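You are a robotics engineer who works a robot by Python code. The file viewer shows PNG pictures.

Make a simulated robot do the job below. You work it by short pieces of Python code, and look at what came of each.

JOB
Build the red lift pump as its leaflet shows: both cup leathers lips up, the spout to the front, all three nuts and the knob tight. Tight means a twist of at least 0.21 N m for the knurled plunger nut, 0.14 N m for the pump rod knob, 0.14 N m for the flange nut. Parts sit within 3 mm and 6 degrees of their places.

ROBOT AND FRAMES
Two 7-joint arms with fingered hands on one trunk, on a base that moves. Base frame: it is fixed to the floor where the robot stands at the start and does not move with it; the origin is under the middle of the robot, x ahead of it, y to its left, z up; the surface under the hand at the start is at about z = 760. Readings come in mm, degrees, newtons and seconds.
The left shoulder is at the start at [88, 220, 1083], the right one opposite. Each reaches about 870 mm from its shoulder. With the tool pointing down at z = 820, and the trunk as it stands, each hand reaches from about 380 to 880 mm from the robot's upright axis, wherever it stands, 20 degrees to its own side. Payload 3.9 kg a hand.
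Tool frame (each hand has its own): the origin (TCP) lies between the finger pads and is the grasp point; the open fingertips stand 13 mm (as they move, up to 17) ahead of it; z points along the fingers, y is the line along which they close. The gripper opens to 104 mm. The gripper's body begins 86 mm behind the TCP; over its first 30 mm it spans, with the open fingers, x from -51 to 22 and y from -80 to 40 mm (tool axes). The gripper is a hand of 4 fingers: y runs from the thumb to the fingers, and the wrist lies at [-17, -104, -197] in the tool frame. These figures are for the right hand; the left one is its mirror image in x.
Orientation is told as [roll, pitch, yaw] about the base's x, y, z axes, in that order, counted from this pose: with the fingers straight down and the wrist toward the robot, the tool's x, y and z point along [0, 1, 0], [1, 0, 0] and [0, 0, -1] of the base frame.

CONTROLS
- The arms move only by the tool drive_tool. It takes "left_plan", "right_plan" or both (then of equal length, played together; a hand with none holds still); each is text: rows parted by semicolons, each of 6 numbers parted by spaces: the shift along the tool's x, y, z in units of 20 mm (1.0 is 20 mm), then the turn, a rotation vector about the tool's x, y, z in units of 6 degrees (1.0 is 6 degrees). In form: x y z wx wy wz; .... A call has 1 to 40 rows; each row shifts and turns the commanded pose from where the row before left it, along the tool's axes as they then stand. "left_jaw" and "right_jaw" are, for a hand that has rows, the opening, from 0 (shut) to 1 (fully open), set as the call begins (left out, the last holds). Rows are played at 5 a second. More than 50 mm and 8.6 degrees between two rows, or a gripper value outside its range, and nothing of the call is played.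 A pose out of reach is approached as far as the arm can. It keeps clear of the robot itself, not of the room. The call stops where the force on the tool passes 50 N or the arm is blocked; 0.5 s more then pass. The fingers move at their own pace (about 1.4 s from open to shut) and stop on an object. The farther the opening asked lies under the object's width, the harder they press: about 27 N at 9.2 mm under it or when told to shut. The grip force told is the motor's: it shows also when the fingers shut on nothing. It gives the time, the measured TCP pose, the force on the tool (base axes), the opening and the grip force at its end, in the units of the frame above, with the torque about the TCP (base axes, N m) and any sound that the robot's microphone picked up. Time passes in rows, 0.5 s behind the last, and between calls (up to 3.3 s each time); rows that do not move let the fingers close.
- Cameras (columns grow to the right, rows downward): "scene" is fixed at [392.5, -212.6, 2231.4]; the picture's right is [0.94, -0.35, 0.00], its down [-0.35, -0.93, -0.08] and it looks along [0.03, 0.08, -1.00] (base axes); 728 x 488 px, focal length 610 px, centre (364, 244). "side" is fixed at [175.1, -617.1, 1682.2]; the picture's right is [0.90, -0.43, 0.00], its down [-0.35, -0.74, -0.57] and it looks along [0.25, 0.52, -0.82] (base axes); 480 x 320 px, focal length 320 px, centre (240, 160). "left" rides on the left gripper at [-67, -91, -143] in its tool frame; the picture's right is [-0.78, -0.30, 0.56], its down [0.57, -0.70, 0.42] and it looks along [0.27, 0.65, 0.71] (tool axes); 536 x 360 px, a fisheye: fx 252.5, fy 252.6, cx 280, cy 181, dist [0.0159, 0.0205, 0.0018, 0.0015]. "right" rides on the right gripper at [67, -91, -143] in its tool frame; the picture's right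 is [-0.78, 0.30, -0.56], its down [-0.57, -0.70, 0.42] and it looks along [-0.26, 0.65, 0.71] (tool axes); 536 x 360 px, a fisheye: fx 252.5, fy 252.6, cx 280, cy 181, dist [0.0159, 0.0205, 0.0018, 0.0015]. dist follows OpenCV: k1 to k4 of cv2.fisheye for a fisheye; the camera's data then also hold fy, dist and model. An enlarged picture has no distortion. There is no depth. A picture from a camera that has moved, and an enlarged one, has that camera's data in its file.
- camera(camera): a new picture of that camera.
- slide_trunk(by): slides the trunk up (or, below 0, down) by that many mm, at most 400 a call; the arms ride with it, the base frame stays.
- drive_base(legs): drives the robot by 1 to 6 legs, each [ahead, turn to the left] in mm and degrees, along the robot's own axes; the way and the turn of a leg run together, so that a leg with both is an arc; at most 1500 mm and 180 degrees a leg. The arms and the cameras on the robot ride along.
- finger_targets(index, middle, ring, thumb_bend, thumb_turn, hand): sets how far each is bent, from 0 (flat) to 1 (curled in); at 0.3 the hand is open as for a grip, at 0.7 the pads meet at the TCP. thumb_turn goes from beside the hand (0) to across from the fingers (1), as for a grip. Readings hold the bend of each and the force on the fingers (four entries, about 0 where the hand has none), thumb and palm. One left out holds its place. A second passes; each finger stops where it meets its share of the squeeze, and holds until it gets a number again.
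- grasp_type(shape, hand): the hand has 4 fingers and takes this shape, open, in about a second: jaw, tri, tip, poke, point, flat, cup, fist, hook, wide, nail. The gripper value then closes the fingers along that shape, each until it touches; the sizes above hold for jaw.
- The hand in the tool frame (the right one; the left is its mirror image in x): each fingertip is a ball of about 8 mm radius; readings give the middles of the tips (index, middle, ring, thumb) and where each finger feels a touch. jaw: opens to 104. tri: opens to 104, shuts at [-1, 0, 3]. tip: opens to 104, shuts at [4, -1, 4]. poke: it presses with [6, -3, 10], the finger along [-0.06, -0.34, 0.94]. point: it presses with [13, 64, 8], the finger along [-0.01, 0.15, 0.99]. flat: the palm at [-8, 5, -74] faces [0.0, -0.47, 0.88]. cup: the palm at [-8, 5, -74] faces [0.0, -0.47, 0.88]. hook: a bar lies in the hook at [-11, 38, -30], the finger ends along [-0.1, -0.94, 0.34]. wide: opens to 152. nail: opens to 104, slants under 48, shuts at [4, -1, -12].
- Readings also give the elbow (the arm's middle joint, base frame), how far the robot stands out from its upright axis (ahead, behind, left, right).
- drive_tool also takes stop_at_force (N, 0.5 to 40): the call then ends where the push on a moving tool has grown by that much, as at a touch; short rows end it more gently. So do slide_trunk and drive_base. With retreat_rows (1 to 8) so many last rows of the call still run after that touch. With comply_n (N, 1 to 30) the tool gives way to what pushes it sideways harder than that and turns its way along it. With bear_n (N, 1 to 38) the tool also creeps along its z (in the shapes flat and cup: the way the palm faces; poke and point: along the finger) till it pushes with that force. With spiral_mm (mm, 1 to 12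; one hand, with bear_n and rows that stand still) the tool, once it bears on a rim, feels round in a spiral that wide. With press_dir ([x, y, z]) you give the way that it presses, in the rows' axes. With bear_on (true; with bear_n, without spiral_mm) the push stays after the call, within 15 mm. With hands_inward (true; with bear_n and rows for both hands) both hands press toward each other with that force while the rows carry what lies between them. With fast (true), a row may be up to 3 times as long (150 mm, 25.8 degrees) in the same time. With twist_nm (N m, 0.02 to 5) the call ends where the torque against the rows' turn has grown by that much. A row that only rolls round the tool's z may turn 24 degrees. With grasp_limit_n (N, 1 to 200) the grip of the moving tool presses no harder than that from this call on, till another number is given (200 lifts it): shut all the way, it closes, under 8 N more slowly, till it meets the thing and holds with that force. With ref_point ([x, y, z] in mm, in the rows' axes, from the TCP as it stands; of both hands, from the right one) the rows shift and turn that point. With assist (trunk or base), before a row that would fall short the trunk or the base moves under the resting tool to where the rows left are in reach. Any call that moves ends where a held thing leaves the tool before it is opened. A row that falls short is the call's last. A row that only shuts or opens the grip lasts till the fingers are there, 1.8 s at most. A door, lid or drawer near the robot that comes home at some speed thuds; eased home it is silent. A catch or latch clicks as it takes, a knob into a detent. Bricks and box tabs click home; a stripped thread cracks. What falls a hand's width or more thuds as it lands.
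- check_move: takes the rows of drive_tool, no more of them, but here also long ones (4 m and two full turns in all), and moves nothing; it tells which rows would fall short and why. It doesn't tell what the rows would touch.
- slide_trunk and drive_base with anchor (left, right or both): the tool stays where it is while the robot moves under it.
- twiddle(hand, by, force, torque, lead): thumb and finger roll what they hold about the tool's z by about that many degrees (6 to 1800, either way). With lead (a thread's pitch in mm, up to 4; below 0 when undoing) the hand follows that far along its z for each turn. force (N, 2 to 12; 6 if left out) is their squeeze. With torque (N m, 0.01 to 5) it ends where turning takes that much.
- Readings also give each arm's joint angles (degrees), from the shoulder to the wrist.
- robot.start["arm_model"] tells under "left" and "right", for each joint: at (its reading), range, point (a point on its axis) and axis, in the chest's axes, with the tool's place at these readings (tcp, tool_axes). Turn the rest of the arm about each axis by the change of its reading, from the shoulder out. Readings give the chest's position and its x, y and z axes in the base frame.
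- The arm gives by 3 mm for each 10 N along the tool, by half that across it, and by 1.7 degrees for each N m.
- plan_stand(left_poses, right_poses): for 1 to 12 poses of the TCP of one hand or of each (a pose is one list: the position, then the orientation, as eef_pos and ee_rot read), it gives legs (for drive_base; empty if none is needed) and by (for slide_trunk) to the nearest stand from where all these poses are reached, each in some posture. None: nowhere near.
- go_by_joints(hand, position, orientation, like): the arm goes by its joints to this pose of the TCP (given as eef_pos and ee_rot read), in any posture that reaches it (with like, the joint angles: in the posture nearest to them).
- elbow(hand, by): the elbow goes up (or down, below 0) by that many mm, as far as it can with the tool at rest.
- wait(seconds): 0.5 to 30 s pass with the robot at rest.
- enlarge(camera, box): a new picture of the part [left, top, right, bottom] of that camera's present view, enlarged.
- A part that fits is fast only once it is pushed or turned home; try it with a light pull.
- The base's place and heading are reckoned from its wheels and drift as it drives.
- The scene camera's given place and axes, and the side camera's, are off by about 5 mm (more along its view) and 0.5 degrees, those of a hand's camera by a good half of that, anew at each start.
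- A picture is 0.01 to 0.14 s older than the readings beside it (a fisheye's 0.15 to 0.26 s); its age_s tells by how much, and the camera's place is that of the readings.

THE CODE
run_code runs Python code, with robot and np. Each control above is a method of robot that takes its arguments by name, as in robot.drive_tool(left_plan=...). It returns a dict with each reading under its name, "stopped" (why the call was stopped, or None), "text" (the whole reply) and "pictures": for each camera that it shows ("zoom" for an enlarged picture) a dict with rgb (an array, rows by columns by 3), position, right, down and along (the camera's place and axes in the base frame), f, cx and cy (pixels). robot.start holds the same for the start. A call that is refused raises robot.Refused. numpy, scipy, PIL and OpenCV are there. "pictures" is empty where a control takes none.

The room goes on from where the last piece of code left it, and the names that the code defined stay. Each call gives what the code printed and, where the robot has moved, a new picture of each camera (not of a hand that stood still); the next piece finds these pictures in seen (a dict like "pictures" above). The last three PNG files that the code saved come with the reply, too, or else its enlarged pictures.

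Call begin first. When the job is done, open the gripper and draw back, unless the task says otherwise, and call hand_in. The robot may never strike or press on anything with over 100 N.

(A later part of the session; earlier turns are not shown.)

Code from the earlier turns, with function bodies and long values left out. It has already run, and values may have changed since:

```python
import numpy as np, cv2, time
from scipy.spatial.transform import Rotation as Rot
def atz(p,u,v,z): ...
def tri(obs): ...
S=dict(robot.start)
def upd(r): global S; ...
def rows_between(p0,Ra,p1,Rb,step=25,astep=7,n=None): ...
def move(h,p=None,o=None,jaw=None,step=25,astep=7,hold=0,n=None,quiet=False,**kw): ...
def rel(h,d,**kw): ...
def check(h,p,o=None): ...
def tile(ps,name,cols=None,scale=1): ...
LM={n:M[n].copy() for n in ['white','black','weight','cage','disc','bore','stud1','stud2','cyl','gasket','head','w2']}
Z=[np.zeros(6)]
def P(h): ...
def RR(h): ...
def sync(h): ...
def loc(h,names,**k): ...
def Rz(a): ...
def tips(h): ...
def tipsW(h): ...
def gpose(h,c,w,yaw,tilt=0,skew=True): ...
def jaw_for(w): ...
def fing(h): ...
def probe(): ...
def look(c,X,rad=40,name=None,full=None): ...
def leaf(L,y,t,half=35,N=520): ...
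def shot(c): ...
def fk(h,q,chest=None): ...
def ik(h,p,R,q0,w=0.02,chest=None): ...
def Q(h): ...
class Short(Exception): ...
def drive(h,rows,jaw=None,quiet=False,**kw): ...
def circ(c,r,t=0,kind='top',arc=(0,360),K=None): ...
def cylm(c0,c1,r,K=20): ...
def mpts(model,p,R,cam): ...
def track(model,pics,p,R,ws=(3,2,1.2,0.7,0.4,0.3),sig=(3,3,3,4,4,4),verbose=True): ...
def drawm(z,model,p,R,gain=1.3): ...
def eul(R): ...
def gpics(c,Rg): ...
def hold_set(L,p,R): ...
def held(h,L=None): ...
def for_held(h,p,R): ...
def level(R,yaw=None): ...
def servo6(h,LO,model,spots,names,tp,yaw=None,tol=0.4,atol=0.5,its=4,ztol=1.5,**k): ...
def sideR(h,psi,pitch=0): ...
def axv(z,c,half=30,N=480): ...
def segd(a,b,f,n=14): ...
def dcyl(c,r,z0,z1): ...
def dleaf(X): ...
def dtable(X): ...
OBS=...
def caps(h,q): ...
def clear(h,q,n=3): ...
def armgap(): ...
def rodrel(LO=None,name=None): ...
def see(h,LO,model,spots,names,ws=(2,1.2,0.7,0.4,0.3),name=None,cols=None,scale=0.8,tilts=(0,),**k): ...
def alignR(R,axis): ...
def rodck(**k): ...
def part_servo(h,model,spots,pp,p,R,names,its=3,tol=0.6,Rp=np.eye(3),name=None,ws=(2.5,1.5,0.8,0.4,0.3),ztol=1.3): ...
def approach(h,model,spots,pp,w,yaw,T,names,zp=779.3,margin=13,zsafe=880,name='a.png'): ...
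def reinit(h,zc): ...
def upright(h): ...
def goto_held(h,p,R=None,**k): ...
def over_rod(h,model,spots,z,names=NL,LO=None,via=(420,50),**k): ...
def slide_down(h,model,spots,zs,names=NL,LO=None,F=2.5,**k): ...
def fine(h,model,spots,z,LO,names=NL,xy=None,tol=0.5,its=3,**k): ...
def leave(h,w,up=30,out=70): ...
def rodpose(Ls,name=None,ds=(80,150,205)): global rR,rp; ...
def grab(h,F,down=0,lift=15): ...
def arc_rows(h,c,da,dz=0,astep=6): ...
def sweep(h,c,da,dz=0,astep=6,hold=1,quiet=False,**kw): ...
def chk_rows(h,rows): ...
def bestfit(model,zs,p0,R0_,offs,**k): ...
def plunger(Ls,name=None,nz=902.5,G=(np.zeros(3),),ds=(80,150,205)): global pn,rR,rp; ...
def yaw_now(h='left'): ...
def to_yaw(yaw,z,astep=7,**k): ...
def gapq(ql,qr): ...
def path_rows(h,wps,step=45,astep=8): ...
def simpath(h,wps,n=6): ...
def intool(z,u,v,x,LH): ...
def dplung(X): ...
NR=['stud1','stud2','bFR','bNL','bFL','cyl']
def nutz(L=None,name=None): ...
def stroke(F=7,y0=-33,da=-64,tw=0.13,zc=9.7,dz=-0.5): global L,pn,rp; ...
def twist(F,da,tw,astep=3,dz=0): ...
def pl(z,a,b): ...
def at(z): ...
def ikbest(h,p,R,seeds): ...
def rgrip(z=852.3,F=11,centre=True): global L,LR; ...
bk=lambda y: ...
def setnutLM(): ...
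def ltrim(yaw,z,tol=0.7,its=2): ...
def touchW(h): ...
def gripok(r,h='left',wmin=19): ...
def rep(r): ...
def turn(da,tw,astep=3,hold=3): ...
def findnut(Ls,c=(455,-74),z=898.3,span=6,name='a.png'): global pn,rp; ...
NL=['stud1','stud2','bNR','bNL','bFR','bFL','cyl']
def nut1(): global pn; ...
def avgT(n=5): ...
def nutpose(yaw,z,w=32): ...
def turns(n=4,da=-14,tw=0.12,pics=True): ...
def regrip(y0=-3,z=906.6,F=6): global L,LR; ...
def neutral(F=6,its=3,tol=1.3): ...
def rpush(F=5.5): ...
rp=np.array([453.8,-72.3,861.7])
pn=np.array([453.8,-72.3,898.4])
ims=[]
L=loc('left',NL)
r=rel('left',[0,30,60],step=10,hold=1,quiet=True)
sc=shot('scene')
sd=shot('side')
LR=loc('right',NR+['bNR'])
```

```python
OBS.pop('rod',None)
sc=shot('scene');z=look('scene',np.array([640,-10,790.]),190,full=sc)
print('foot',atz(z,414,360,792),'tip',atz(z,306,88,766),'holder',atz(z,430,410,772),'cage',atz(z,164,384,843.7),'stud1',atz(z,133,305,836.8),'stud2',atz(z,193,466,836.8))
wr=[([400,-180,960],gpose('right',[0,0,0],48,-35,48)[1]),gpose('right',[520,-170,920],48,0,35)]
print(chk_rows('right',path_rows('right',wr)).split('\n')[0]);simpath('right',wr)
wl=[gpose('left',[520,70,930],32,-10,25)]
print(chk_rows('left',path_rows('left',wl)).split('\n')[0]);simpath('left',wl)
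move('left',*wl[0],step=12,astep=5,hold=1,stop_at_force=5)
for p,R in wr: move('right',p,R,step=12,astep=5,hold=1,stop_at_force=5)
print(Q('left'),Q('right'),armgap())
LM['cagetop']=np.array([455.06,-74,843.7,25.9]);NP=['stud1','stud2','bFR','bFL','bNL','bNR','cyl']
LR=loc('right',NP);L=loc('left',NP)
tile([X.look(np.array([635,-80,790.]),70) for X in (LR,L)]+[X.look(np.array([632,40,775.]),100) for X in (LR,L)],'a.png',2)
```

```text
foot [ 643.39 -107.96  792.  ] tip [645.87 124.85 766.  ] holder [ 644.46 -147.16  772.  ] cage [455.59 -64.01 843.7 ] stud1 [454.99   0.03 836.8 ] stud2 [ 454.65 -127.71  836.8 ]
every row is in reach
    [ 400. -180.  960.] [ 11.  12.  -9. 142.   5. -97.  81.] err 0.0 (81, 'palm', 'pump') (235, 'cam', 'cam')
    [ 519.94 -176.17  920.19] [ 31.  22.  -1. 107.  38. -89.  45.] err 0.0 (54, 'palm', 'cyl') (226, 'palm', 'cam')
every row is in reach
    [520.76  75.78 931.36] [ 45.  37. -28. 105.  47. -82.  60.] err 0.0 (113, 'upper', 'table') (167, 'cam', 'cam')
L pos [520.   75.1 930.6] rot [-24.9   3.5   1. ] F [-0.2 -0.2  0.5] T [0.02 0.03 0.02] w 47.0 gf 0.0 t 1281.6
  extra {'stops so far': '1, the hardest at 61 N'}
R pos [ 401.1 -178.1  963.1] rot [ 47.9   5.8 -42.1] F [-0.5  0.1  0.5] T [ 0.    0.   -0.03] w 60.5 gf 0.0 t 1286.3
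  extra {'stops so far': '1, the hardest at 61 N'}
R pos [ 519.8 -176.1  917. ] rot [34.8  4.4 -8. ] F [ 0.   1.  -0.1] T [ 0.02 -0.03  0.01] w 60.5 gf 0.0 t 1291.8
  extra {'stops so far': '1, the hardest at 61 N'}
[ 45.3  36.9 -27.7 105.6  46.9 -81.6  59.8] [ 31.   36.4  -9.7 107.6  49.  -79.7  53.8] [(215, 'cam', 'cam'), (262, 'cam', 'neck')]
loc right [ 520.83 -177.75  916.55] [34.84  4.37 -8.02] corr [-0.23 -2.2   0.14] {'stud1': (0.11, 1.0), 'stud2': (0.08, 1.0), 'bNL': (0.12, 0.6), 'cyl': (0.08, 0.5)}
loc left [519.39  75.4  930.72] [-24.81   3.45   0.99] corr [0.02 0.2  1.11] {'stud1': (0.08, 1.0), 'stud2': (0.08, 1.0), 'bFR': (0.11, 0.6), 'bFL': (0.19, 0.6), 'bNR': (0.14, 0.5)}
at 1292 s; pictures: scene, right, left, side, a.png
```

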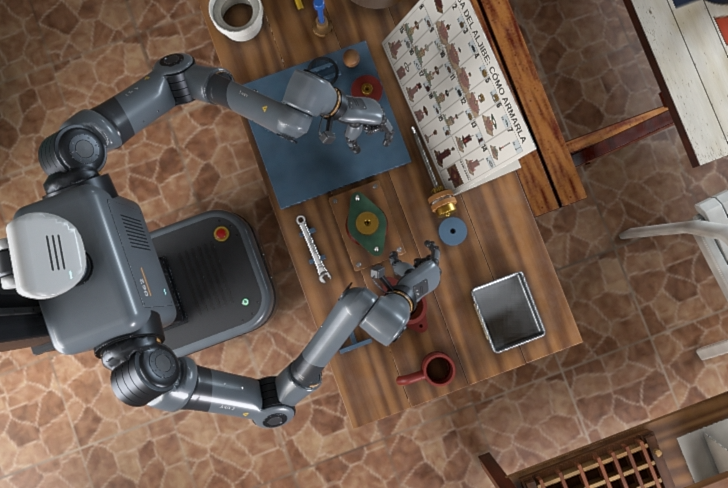

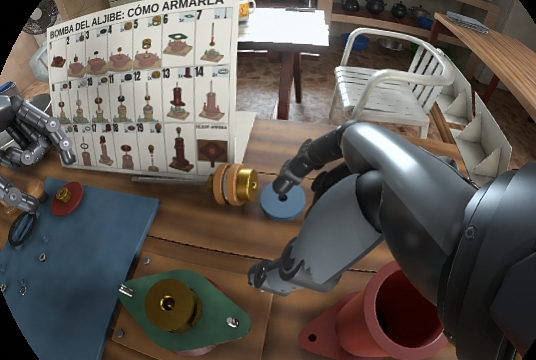

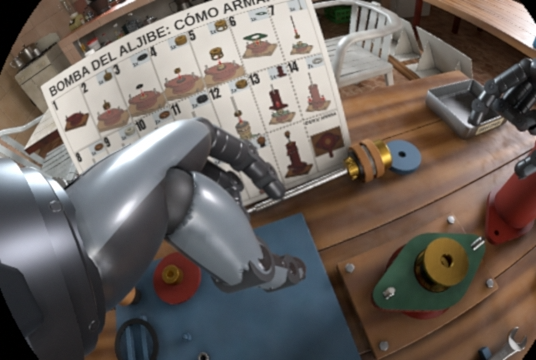

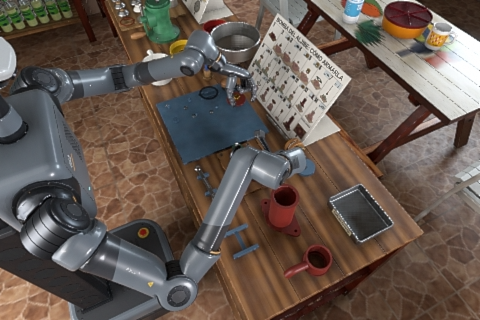

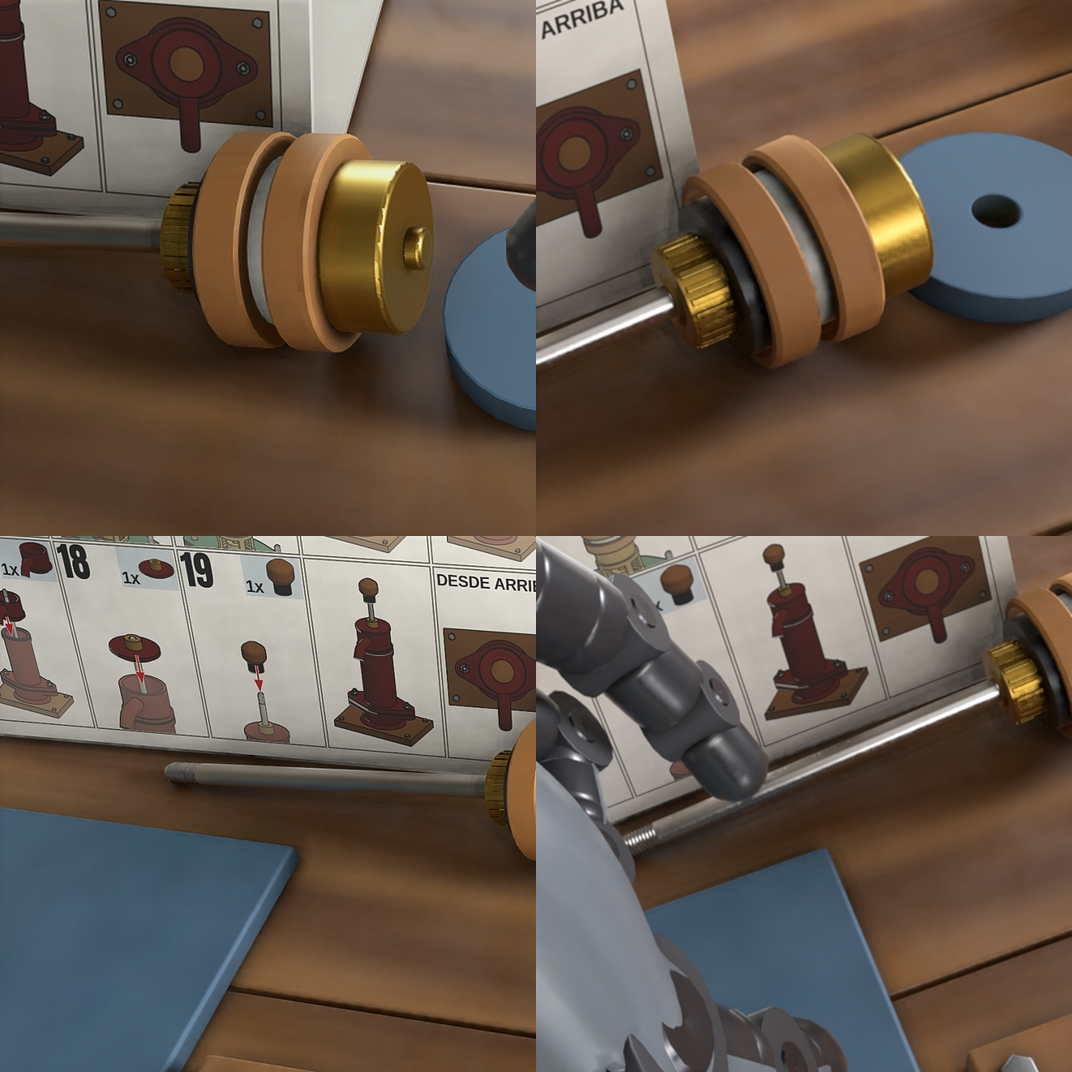

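```python
PL=[circ((0,0,0),23.2),cylm((0,0,2),(0,0,16),24,10),cylm((0,0,22),(0,0,32),30.4,8),cylm((0,0,39),(0,0,48),30.4,8),cylm((0,0,75),(0,0,210),5,30)]
za=[X.look(np.array([635,-80,790.]),70) for X in (LR,L)];zb=[X.look(np.array([632,40,775.]),100) for X in (LR,L)]
foot=atz(za[0],408,247,790);tipp,e=tri([(zb[0],168,772-536),(zb[1],600-536+10,850-536)]);print(foot,tipp,e)
def axisR(a,up=(0,0,1)):
    a=np.array(a,float);a/=np.linalg.norm(a);x=np.cross(up,a);x/=np.linalg.norm(x);return np.array([x,np.cross(a,x),a]).T
best=None
for zt in (765,778,790):
    R1=axisR(np.array([645,115,zt])-foot)
    p1,R1=track(PL,za+zb,foot,R1,sig=(4,4,4,3,3,3),ws=(4,2.5,1.5,0.8,0.4),verbose=False)
    if best is None or LASTINL>best[0]: best=(LASTINL,p1,R1)
n,pp,pR=best;print(n,pp,pR[:,2],'tip',pp+pR[:,2]*234.8)
tile([drawm(z,PL,pp,pR) for z in za+zb],'a.png',2)
```

```text
[ 645.92 -115.29  790.  ] [646.21 118.98 762.39] [1.12, 1.12]
185 [ 642.63 -116.39  794.73] [ 0.02  0.99 -0.14] tip [646.61 116.06 761.85]
at 1292 s; pictures: a.png
```

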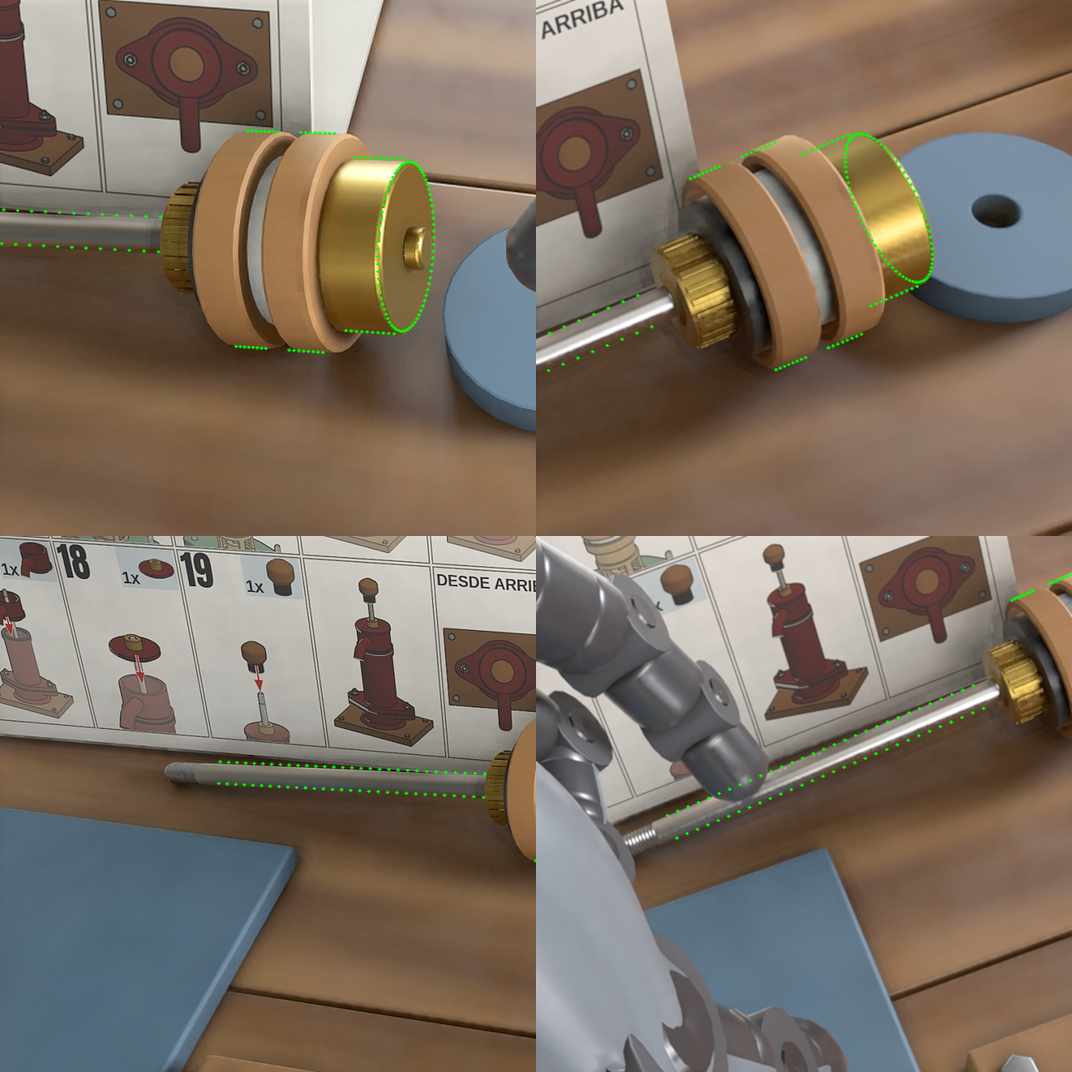

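```python
src='''
def lframe(a,phi):
    a=np.array(a,float);a/=np.linalg.norm(a);n=np.array([0,0,1.])-a*a[2];n/=np.linalg.norm(n)
    n=Rot.from_rotvec(a*np.radians(phi)).as_matrix()@n;return np.array([np.cross(a,n),a,n]).T
def lpose(h,foot,a,s,w,phi,lean,up=0):
    Fm=lframe(a,phi);p,R=gpose(h,[0,0,0],w,0,lean);return np.array(foot)+Fm@(p+[0,s,up]),Fm@R
def axis_rows(h,c,a,da,astep=3):
    n=max(1,int(np.ceil(abs(da)/astep)));p0=P(h);Rr=RR(h);rows=[];p,R=p0,Rr;a=np.array(a,float)/np.linalg.norm(a)
    for i in range(1,n+1):
        D=Rot.from_rotvec(a*np.radians(da*i/n)).as_matrix();p1=c+D@(p0-c);R1=D@Rr
        rows+=rows_between(p,R,p1,R1,n=1);p,R=p1,R1
    return rows
'''
open('/workdir/lib21.py','w').write(src);exec(src)
OBS['table']=lambda X:np.hypot(max(265-X[0],-525-X[1],0),max(X[2]-(770 if X[1]>10 else 760),0))
a0=pR[:,2].copy();tip0=pp+a0*234.8
p,R=lpose('right',pp,a0,8.5,48,10,30);q,e=ik('right',p,R,Q('right'));print('pick',q.round(),e,clear('right',q))
for rot in (-15,-19):
    D=Rz(rot);f=tip0+D@(pp-tip0);a=D@a0;print('foot',f)
    for ph,ln in ((10,30),(25,30),(25,40)):
        p,R=lpose('right',f,a,8.5,48,ph,ln);qr,e=ik('right',p,R,Q('right'));o=[]
        for pl_ in (15,0,-15,-30):
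            p,R=lpose('left',f,a,62,32,pl_,18);ql,el=ik('left',p,R,Q('left'));o.append((pl_,round(el),clear('left',ql,1)[0],gapq(ql,qr)[0]))
        print(' ',ph,ln,round(e),clear('right',qr,1),o)
```

```text
pick [ 57.  20. -30.  55.  41. -68.  47.] 0.02200991358646625 [(49, 'fore', 'cyl'), (63, 'neck', 'pump'), (66, 'palm', 'leaflet')]
foot [ 582.6  -107.44  794.73]
  10 30 0 [(29, 'palm', 'pump')] [(15, 0, (14, 'palm', 'leaflet'), -15), (0, 0, (32, 'neck', 'pump'), -8), (-15, 0, (8, 'neck', 'pump'), 33), (-30, 0, (-8, 'neck', 'pump'), 65)]
  25 30 0 [(47, 'neck', 'pump')] [(15, 0, (14, 'palm', 'leaflet'), -7), (0, 0, (32, 'neck', 'pump'), 33), (-15, 0, (8, 'neck', 'pump'), 65), (-30, 0, (-8, 'neck', 'pump'), 91)]
  25 40 0 [(40, 'neck', 'pump')] [(15, 0, (14, 'palm', 'leaflet'), 15), (0, 0, (32, 'neck', 'pump'), 45), (-15, 0, (8, 'neck', 'pump'), 75), (-30, 0, (-8, 'neck', 'pump'), 95)]
foot [ 567.17 -102.43  794.73]
  10 30 0 [(18, 'palm', 'pump')] [(15, 0, (21, 'palm', 'leaflet'), -15), (0, 0, (34, 'neck', 'pump'), -8), (-15, 0, (13, 'neck', 'pump'), 33), (-30, 0, (0, 'neck', 'pump'), 65)]
  25 30 0 [(33, 'palm', 'pump')] [(15, 0, (21, 'palm', 'leaflet'), -7), (0, 0, (34, 'neck', 'pump'), 33), (-15, 0, (13, 'neck', 'pump'), 65), (-30, 0, (0, 'neck', 'pump'), 91)]
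  25 40 0 [(26, 'palm', 'pump')] [(15, 0, (21, 'palm', 'leaflet'), 15), (0, 0, (34, 'neck', 'pump'), 45), (-15, 0, (13, 'neck', 'pump'), 75), (-30, 0, (0, 'neck', 'pump'), 95)]
at 1292 s; pictures: none, as the robot has not moved
```

```python
def plsee(Ls,name='a.png',sig=(2,2,1,1.5,1.5,1.5),ws=(2.5,1.5,0.8,0.4),model=None):
    global pp,pR
    zs=[z for X in Ls for z in (X.look(pp+pR[:,2]*32,62),X.look(pp+pR[:,2]*140,85)) if z is not None]
    pp,pR=track(model or PL,zs,pp,pR,sig=sig,ws=ws,verbose=False);print('  plunger',pp,'axis',np.round(pR[:,2],3).tolist(),'tip',pp+pR[:,2]*234.8,LASTINL)
    if name: tile([drawm(z,model or PL,pp,pR) for z in zs],name,2 if len(zs)>2 else None)
p,R=lpose('right',pp,a0,8.0,48,15,32,up=1.0)
print(check('right',p-R[:,2]*45,R).split('\n')[0])
move('right',p-R[:,2]*45,R,step=10,astep=5,hold=2,jaw=jaw_for(64),stop_at_force=4)
LR=loc('right',NP);plsee([LR,L],None)
p,R=lpose('right',pp,pR[:,2],8.0,48,15,32,up=1.0)
move('right',p,R,step=4,hold=2,stop_at_force=2.5);print(Q('right'),clear('right',Q('right')))
LR=loc('right',NP);plsee([LR,L]);print(p-LR.p,(tipsW('right')[[0,3]]-pp)@lframe(pR[:,2],15))
```

```text
every row is in reach
R pos [ 649.8 -131.   836.7] rot [ 21.1  17.2 -12.1] F [ 0.33  0.   -0.3 ] T [ 0.   -0.04  0.01] w 65.2 gf 0.0 t 1299.3
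  extra {'stops so far': '1, the hardest at 61 N'}
loc right [ 650.98 -131.99  837.63] [ 21.06  17.25 -12.12] corr [ 0.54 -1.36 -0.92] {'bFL': (0.07, 0.7)}
  plunger [ 643.87 -117.14  794.19] axis [0.005, 0.991, -0.13] tip [645.09 115.66 763.64] 242
R pos [ 643.7 -114.8  796.5] rot [ 21.5  17.2 -12. ] F [-0.08 -0.24  0.51] T [0.   0.01 0.03] w 65.2 gf 0.0 t 1302.9
  extra {'stops so far': '1, the hardest at 61 N'}
[ 62.4  19.  -29.7  46.1  46.1 -69.4  44.7] [(57, 'fore', 'cyl'), (67, 'palm', 'leaflet'), (71, 'palm', 'table')]
loc right [ 643.5  -113.24  794.57] [ 21.57  17.27 -11.95] corr [0. 0. 0.] {}
  plunger [ 641.84 -114.6   797.08] axis [0.003, 0.992, -0.128] tip [642.43 118.27 767.  ] 224
[ 0.72 -1.88  0.85] [[ 41.62   6.13  -2.43]
 [-38.58   9.35  -1.58]]
at 1303 s; pictures: scene, right, side, a.png
```

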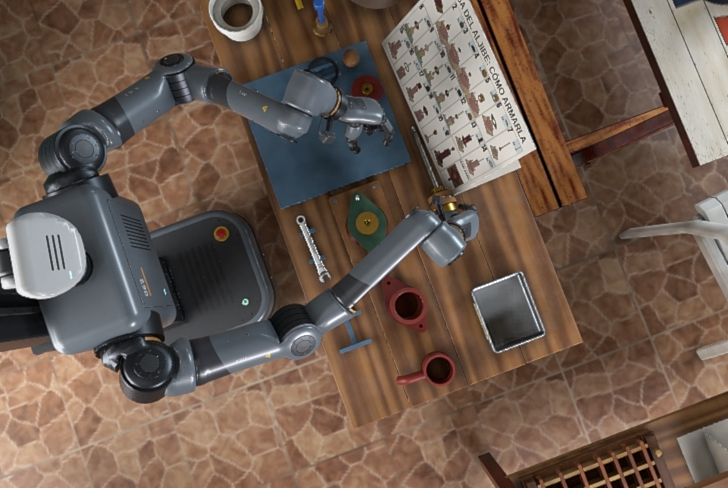

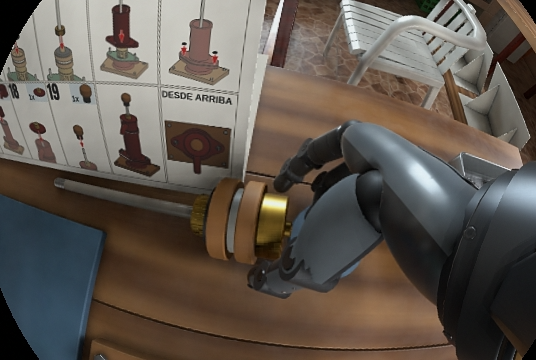

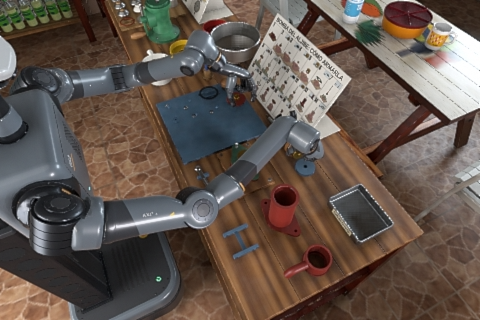

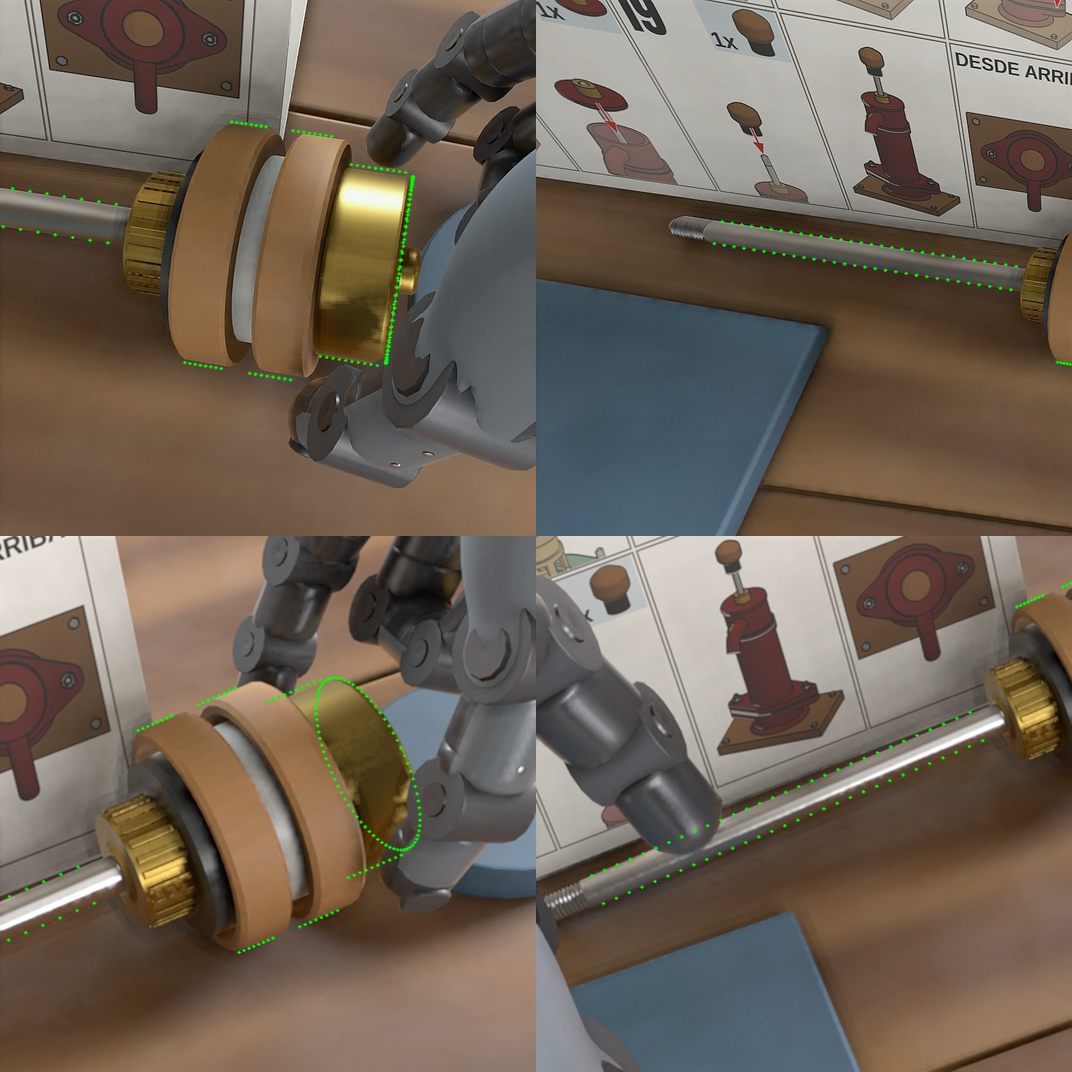

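```python
Fm=lframe(pR[:,2],15)
rel('right',Fm@np.array([-1.5,-1.0,2.4]),step=1.5,hold=1,quiet=True)
r=drive('right',Z*3,jaw=0.0,grasp_limit_n=6);fing('right')
ok=gripok(r,'right',36)
if ok:
    tip0=pp+pR[:,2]*234.8
    rel('right',[-3,0,1.0],step=1,quiet=True)
    r=sweep('right',tip0,-15.5,astep=0.8,hold=2,stop_at_force=12);fing('right')
    D=Rz(-16.2);pp=tip0+D@(pp-tip0);pR=D@pR
    LR=loc('right',NP);plsee([LR,L],sig=(3,3,2,2,2,3),ws=(4,2.5,1.5,0.8,0.4));print((tipsW('right')[[0,3]]-pp)@lframe(pR[:,2],15))
```

```text
R pos [ 644.7 -114.8  798.6] rot [ 21.5  17.2 -12. ] F [ 0.67  0.08 -0.08] T [-0.04 -0.03 -0.04] w 42.7 gf 5.9 t 1306.5
   touch [[7.4, 21.1, 5.4], None, None, [0.5, -25.1, 4.4]] ff [6.4, 0.1, 0.1, 0.1, 5.2]
  extra {'stops so far': '1, the hardest at 61 N'}
  tips [[8.6, 25.3, 4.0], [-9.7, -3.3, -53.3], [-0.1, -31.7, 3.0]] ff [6.4, 0.1, 0.1, 0.1, 5.2, 0.0] {'right_touch': [[7.4, 21.1, 5.4], None, None, [0.5, -25.1, 4.4]]}
R pos [ 581.1 -106.9  805.3] rot [ 22.2  16.7 -27.1] F [ 3.34 -0.91  7.12] T [ 0.05 -0.1  -0.07] w 35.8 gf 5.0 t 1312.5
   touch [[6.8, 19.1, 7.0], None, None, [-1.2, -21.4, 5.4]] ff [7.2, 0.0, 0.1, 0.1, 2.7]
  extra {'stops so far': '1, the hardest at 61 N'}
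  tips [[8.9, 22.3, 3.7], [-11.5, -3.2, -54.0], [-0.1, -27.4, 2.5]] ff [7.2, 0.0, 0.1, 0.1, 2.7, 0.0] {'right_touch': [[6.8, 19.1, 7.0], None, None, [-1.2, -21.4, 5.4]]}
loc right [ 580.63 -108.15  805.56] [ 21.99  16.72 -27.19] corr [ 0.13 -1.34  0.77] {'bFR': (0.08, 0.7), 'bFL': (0.06, 0.6)}
  plunger [ 577.04 -107.31  792.57] axis [0.307, 0.938, -0.158] tip [649.11 113.04 755.4 ] 107
[[ 23.43   5.36  13.97]
 [-27.19   2.24  12.95]]
at 1313 s; pictures: scene, right, side, a.png
```

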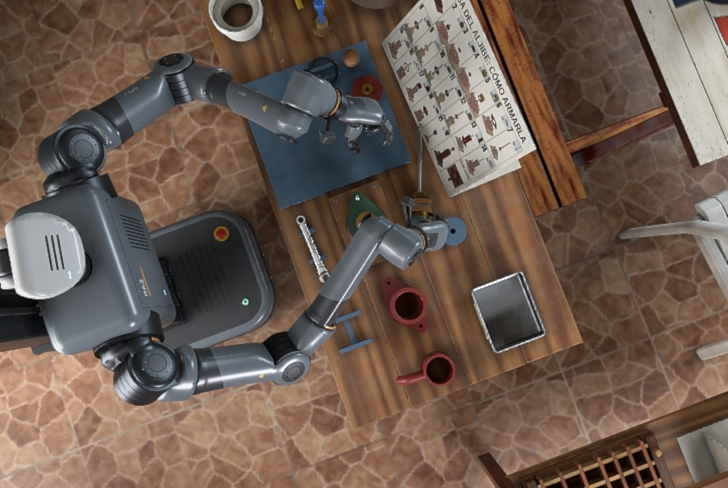

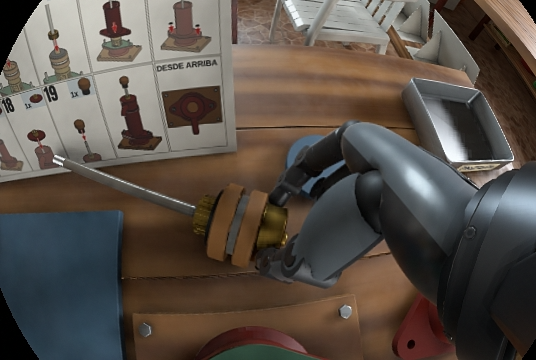

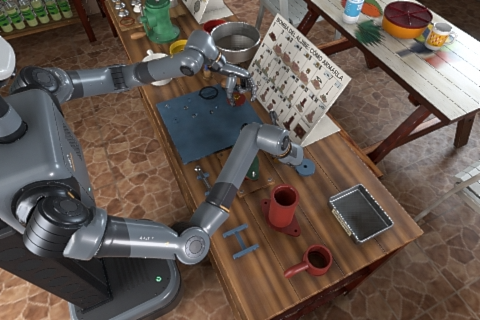

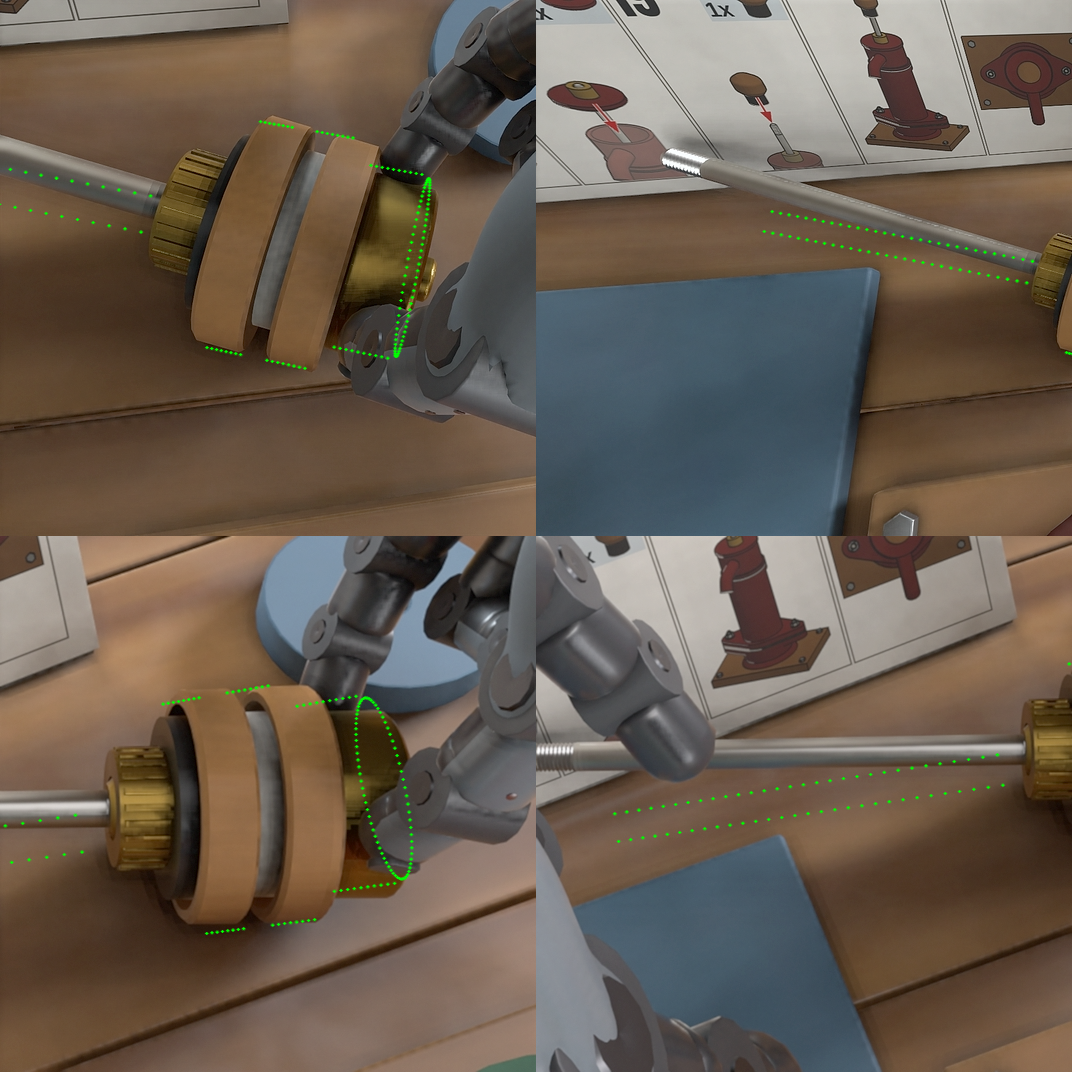

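```python
sync('right')
r=rel('right',[0.8,0,3],step=1,hold=1)
r=drive('right',Z*2,jaw=jaw_for(46),quiet=True)
r=drive('right',Z*2,jaw=jaw_for(64))
upd(robot.wait(seconds=2))
LR=loc('right',NP);L=loc('left',NP)
def plfind(Ls,slopes=(-0.14,-0.07,0,0.06),dxs=(-4,0,4)):
    global pp,pR
    zs=[z for X in Ls for z in (X.look(pp+pR[:,2]*32,62),X.look(pp+pR[:,2]*140,85)) if z is not None];res=[]
    for sl in slopes:
        for dx in dxs:
            a=np.r_[pR[:2,2]/np.linalg.norm(pR[:2,2]),sl];R1=axisR(a);f=np.r_[pp[:2],788-50*min(sl,0)-21*max(sl,0)]+R1[:,0]*dx
            p1,R1=track(PL,zs,f,R1,sig=(3,3,1.5,2,2,3),ws=(4,2.5,1.5,0.8,0.4),verbose=False);res.append((LASTINL,p1,R1))
    n,pp,pR=max(res,key=lambda x:x[0]);plsee(Ls)
plfind([LR,L]);print((tipsW('right')[[0,3]]-pp)@lframe(pR[:,2],15))
```

```text
R pos [ 580.8 -106.   806.1] rot [ 21.9  17.  -27.1] F [ 2.5 -0.2  2.7] T [ 0.04 -0.06  0.01] w 36.4 gf 5.4 t 1314.1
   touch [[6.8, 18.8, 7.0], None, None, [-0.7, -21.1, 6.7]] ff [4.6, 0.0, 0.0, 0.0, 1.7]
  extra {'stops so far': '1, the hardest at 61 N'}
R pos [ 580.2 -107.   803.4] rot [ 21.7  17.2 -27.1] F [-0.06 -0.01  0.17] T [-0.01  0.01  0.01] w 62.6 gf 0.1 t 1316.9
  extra {'stops so far': '1, the hardest at 61 N'}
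loc right [ 579.86 -107.55  804.12] [ 21.65  17.23 -27.2 ] corr [ 0.66 -1.99  1.44] {'bFR': (0.1, 0.8), 'bFL': (0.11, 0.5)}
loc left [519.42  75.28 930.1 ] [-24.86   3.51   1.  ] corr [ 0.05 -0.03  0.6 ] {'stud1': (0.05, 1.0), 'stud2': (0.07, 1.0), 'bFR': (0.1, 0.6), 'bNL': (0.1, 0.4), 'bNR': (0.11, 0.5)}
  plunger [ 574.73 -107.11  787.96] axis [0.376, 0.927, -0.011] tip [662.93 110.48 785.4 ] 227
[[ 39.65   8.37  15.43]
 [-39.85   5.73  16.94]]
at 1319 s; pictures: scene, right, side, a.png
```

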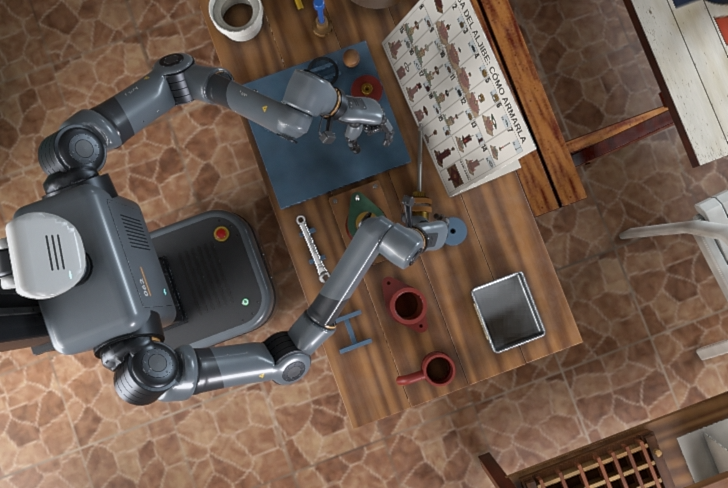

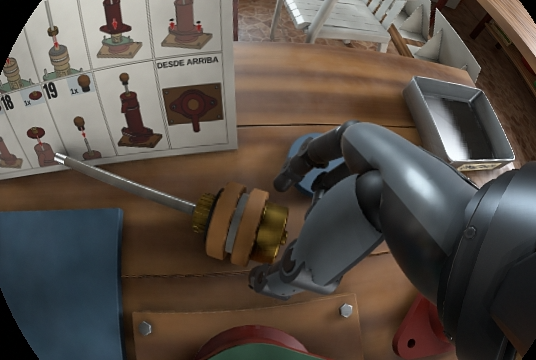

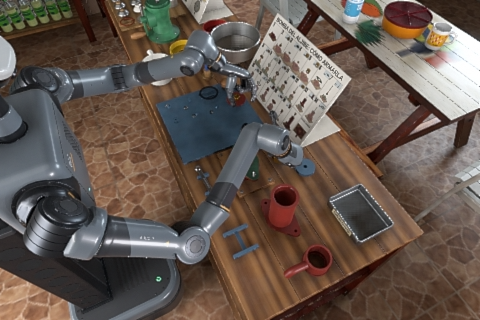

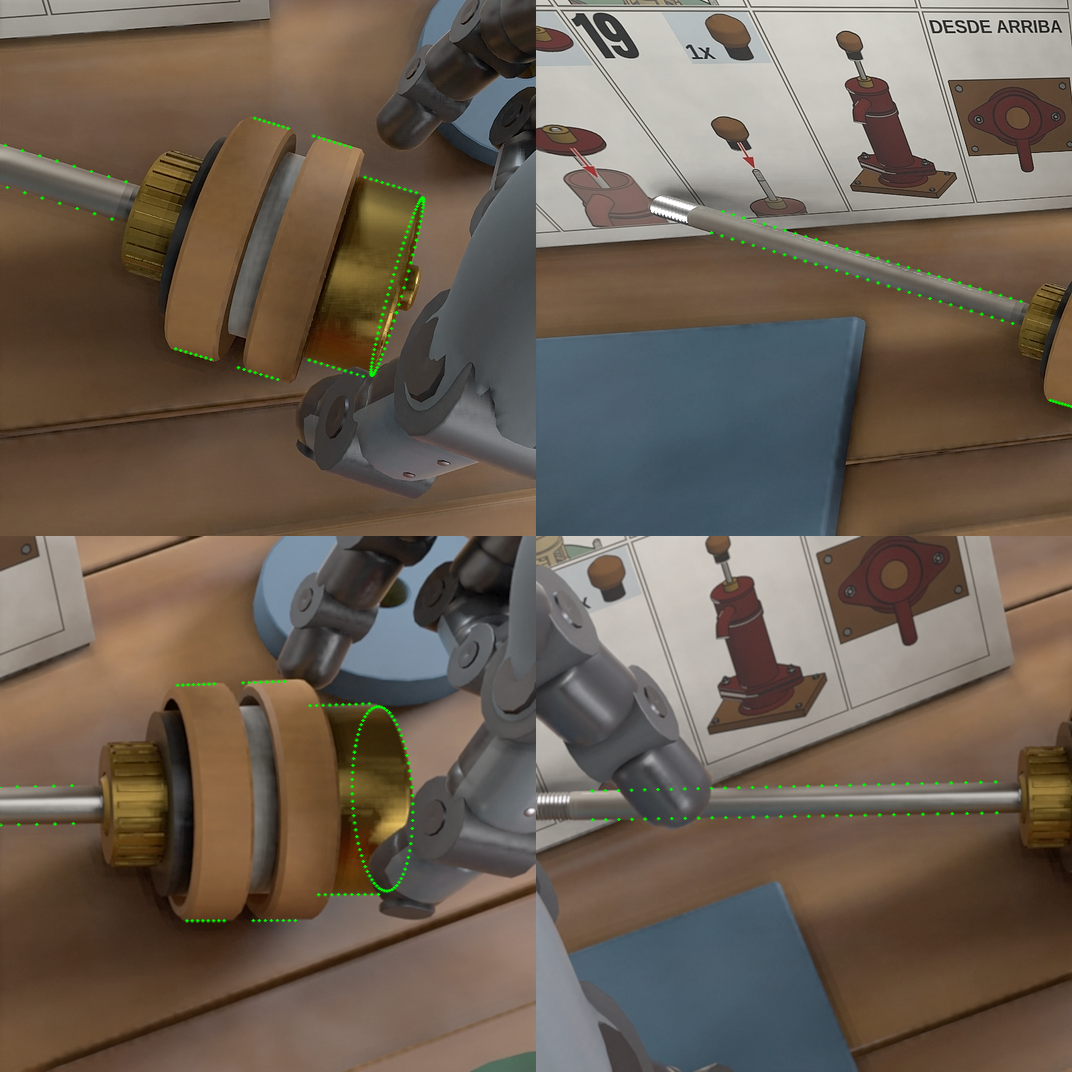

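```python
def ltrimh(h,s,w,phi,lean,up=0,its=3,tol=0.7,other=None):
    """servo by the plunger as seen from this hand's own camera"""
    global pp,pR
    for i in range(its+1):
        X=loc(h,NP,verbose=False);zs=[z for z in (X.look(pp+pR[:,2]*35,58),X.look(pp+pR[:,2]*130,80)) if z is not None]
        p1,R1=track(PL,zs,pp,pR,sig=(1.5,1.5,1.5,0.7,0.7,0.7),ws=(2.5,1.5,0.8,0.4),verbose=False)
        p,R=lpose(h,p1,pR[:,2],s,w,phi,lean,up);e=p-X.p;m=np.linalg.norm(e);print('  ',h,'err',e,'obj shift',p1-pp,LASTINL,X.n)
        if m<tol or i==its: break
        move(h,X.p+e*max(0.5,(m-0.4)/m),R,step=2,hold=1,quiet=True,stop_at_force=3)
    return X,zs,p1,R1
p,R=lpose('right',pp,pR[:,2],7.3,48,15,33,up=-0.5)
move('right',p,R,step=3,astep=2,hold=1,stop_at_force=3)
LR,zs,p1,R1=ltrimh('right',7.3,48,15,33,up=-0.5)
r=drive('right',Z*3,jaw=0.0,grasp_limit_n=6);fing('right')
if gripok(r,'right',38):
    r=drive('right',Z*4,jaw=0.0,grasp_limit_n=10);fing('right')
    c=pp+pR[:,2]*38
    r=sweep('right',c,14,astep=1.5,hold=3,stop_at_force=8);fing('right')
    D=Rz(13);pp=c+D@(pp-c);pR=D@pR
    LR=loc('right',NP);plfind([LR,L],slopes=(-0.06,0,0.04),dxs=(-2,2));print((tipsW('right')[[0,3]]-pp)@lframe(pR[:,2],15))
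```

```text
R pos [ 575.4 -105.1  788.3] rot [ 30.3  18.6 -31.1] F [ 0.2 -0.1  0.4] T [ 0.02  0.01 -0.02] w 62.6 gf 0.0 t 1321.0
  extra {'stops so far': '1, the hardest at 61 N'}
   right err [0.84 0.28 0.42] obj shift [0.07 0.25 0.52] 151 ['bFR', 'bFL']
   right err [-0.49 -0.35  0.73] obj shift [0.05 0.25 0.83] 148 ['bFR', 'bFL']
   right err [ 0.66  0.53 -0.13] obj shift [0.18 0.37 0.46] 149 ['bFR', 'bFL']
   right err [0.24 0.4  0.25] obj shift [0.11 0.32 0.39] 152 ['bFR', 'bFL']
R pos [ 575.6 -104.3  787.5] rot [ 30.1  18.6 -31.4] F [ 0.21 -0.27  0.  ] T [ 0.01 -0.02 -0.03] w 42.1 gf 5.8 t 1327.0
   touch [[9.5, 22.2, 4.6], None, None, [0.4, -25.8, 0.9]] ff [5.8, 0.0, 0.0, 0.0, 5.4]
  extra {'stops so far': '1, the hardest at 61 N'}
  tips [[9.1, 27.3, 3.8], [-11.9, -2.9, -54.0], [-1.3, -31.1, 3.0]] ff [5.8, 0.0, 0.0, 0.0, 5.4, 0.0] {'right_touch': [[9.5, 22.2, 4.6], None, None, [0.4, -25.8, 0.9]]}
R pos [ 574.6 -103.7  788.3] rot [ 30.1  18.6 -31.4] F [0.43 0.1  0.07] T [ 0.04  0.01 -0.06] w 41.8 gf 10.4 t 1327.9
   touch [[9.4, 20.9, 4.3], None, None, [1.5, -25.1, 2.5]] ff [9.3, 0.0, 0.0, 0.0, 8.7]
  extra {'stops so far': '1, the hardest at 61 N'}
  tips [[9.1, 27.3, 3.8], [-11.5, -2.0, -57.2], [-0.2, -30.9, 2.2]] ff [9.3, 0.0, 0.0, 0.0, 8.7, 0.1] {'right_touch': [[9.4, 20.9, 4.3], None, None, [1.5, -25.1, 2.5]]}
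R pos [ 584.8 -106.2  789.5] rot [ 30.   18.6 -17.5] F [ 1.26  0.12 -0.31] T [-0.04 -0.06 -0.09] w 41.8 gf 9.6 t 1330.7
   touch [[8.7, 21.6, 3.8], None, None, [0.9, -25.3, 1.5]] ff [10.1, 0.0, 0.0, 0.0, 8.3]
  extra {'stops so far': '1, the hardest at 61 N'}
  tips [[9.1, 27.3, 3.8], [-11.5, -2.0, -57.2], [0.2, -31.0, 3.1]] ff [10.1, 0.0, 0.0, 0.0, 8.3, 0.1] {'right_touch': [[8.7, 21.6, 3.8], None, None, [0.9, -25.3, 1.5]]}
loc right [ 584.31 -108.01  788.12] [ 29.94  18.79 -17.51] corr [-0.9  -1.58  0.82] {'bFR': (0.09, 0.8), 'bFL': (0.05, 0.6)}
  plunger [ 583.8  -108.01  788.52] axis [0.161, 0.986, -0.031] tip [621.68 123.6  781.23] 276
[[ 28.95   6.26  -0.34]
 [-30.03   5.88  -0.46]]
at 1331 s; pictures: scene, right, side, a.png
```

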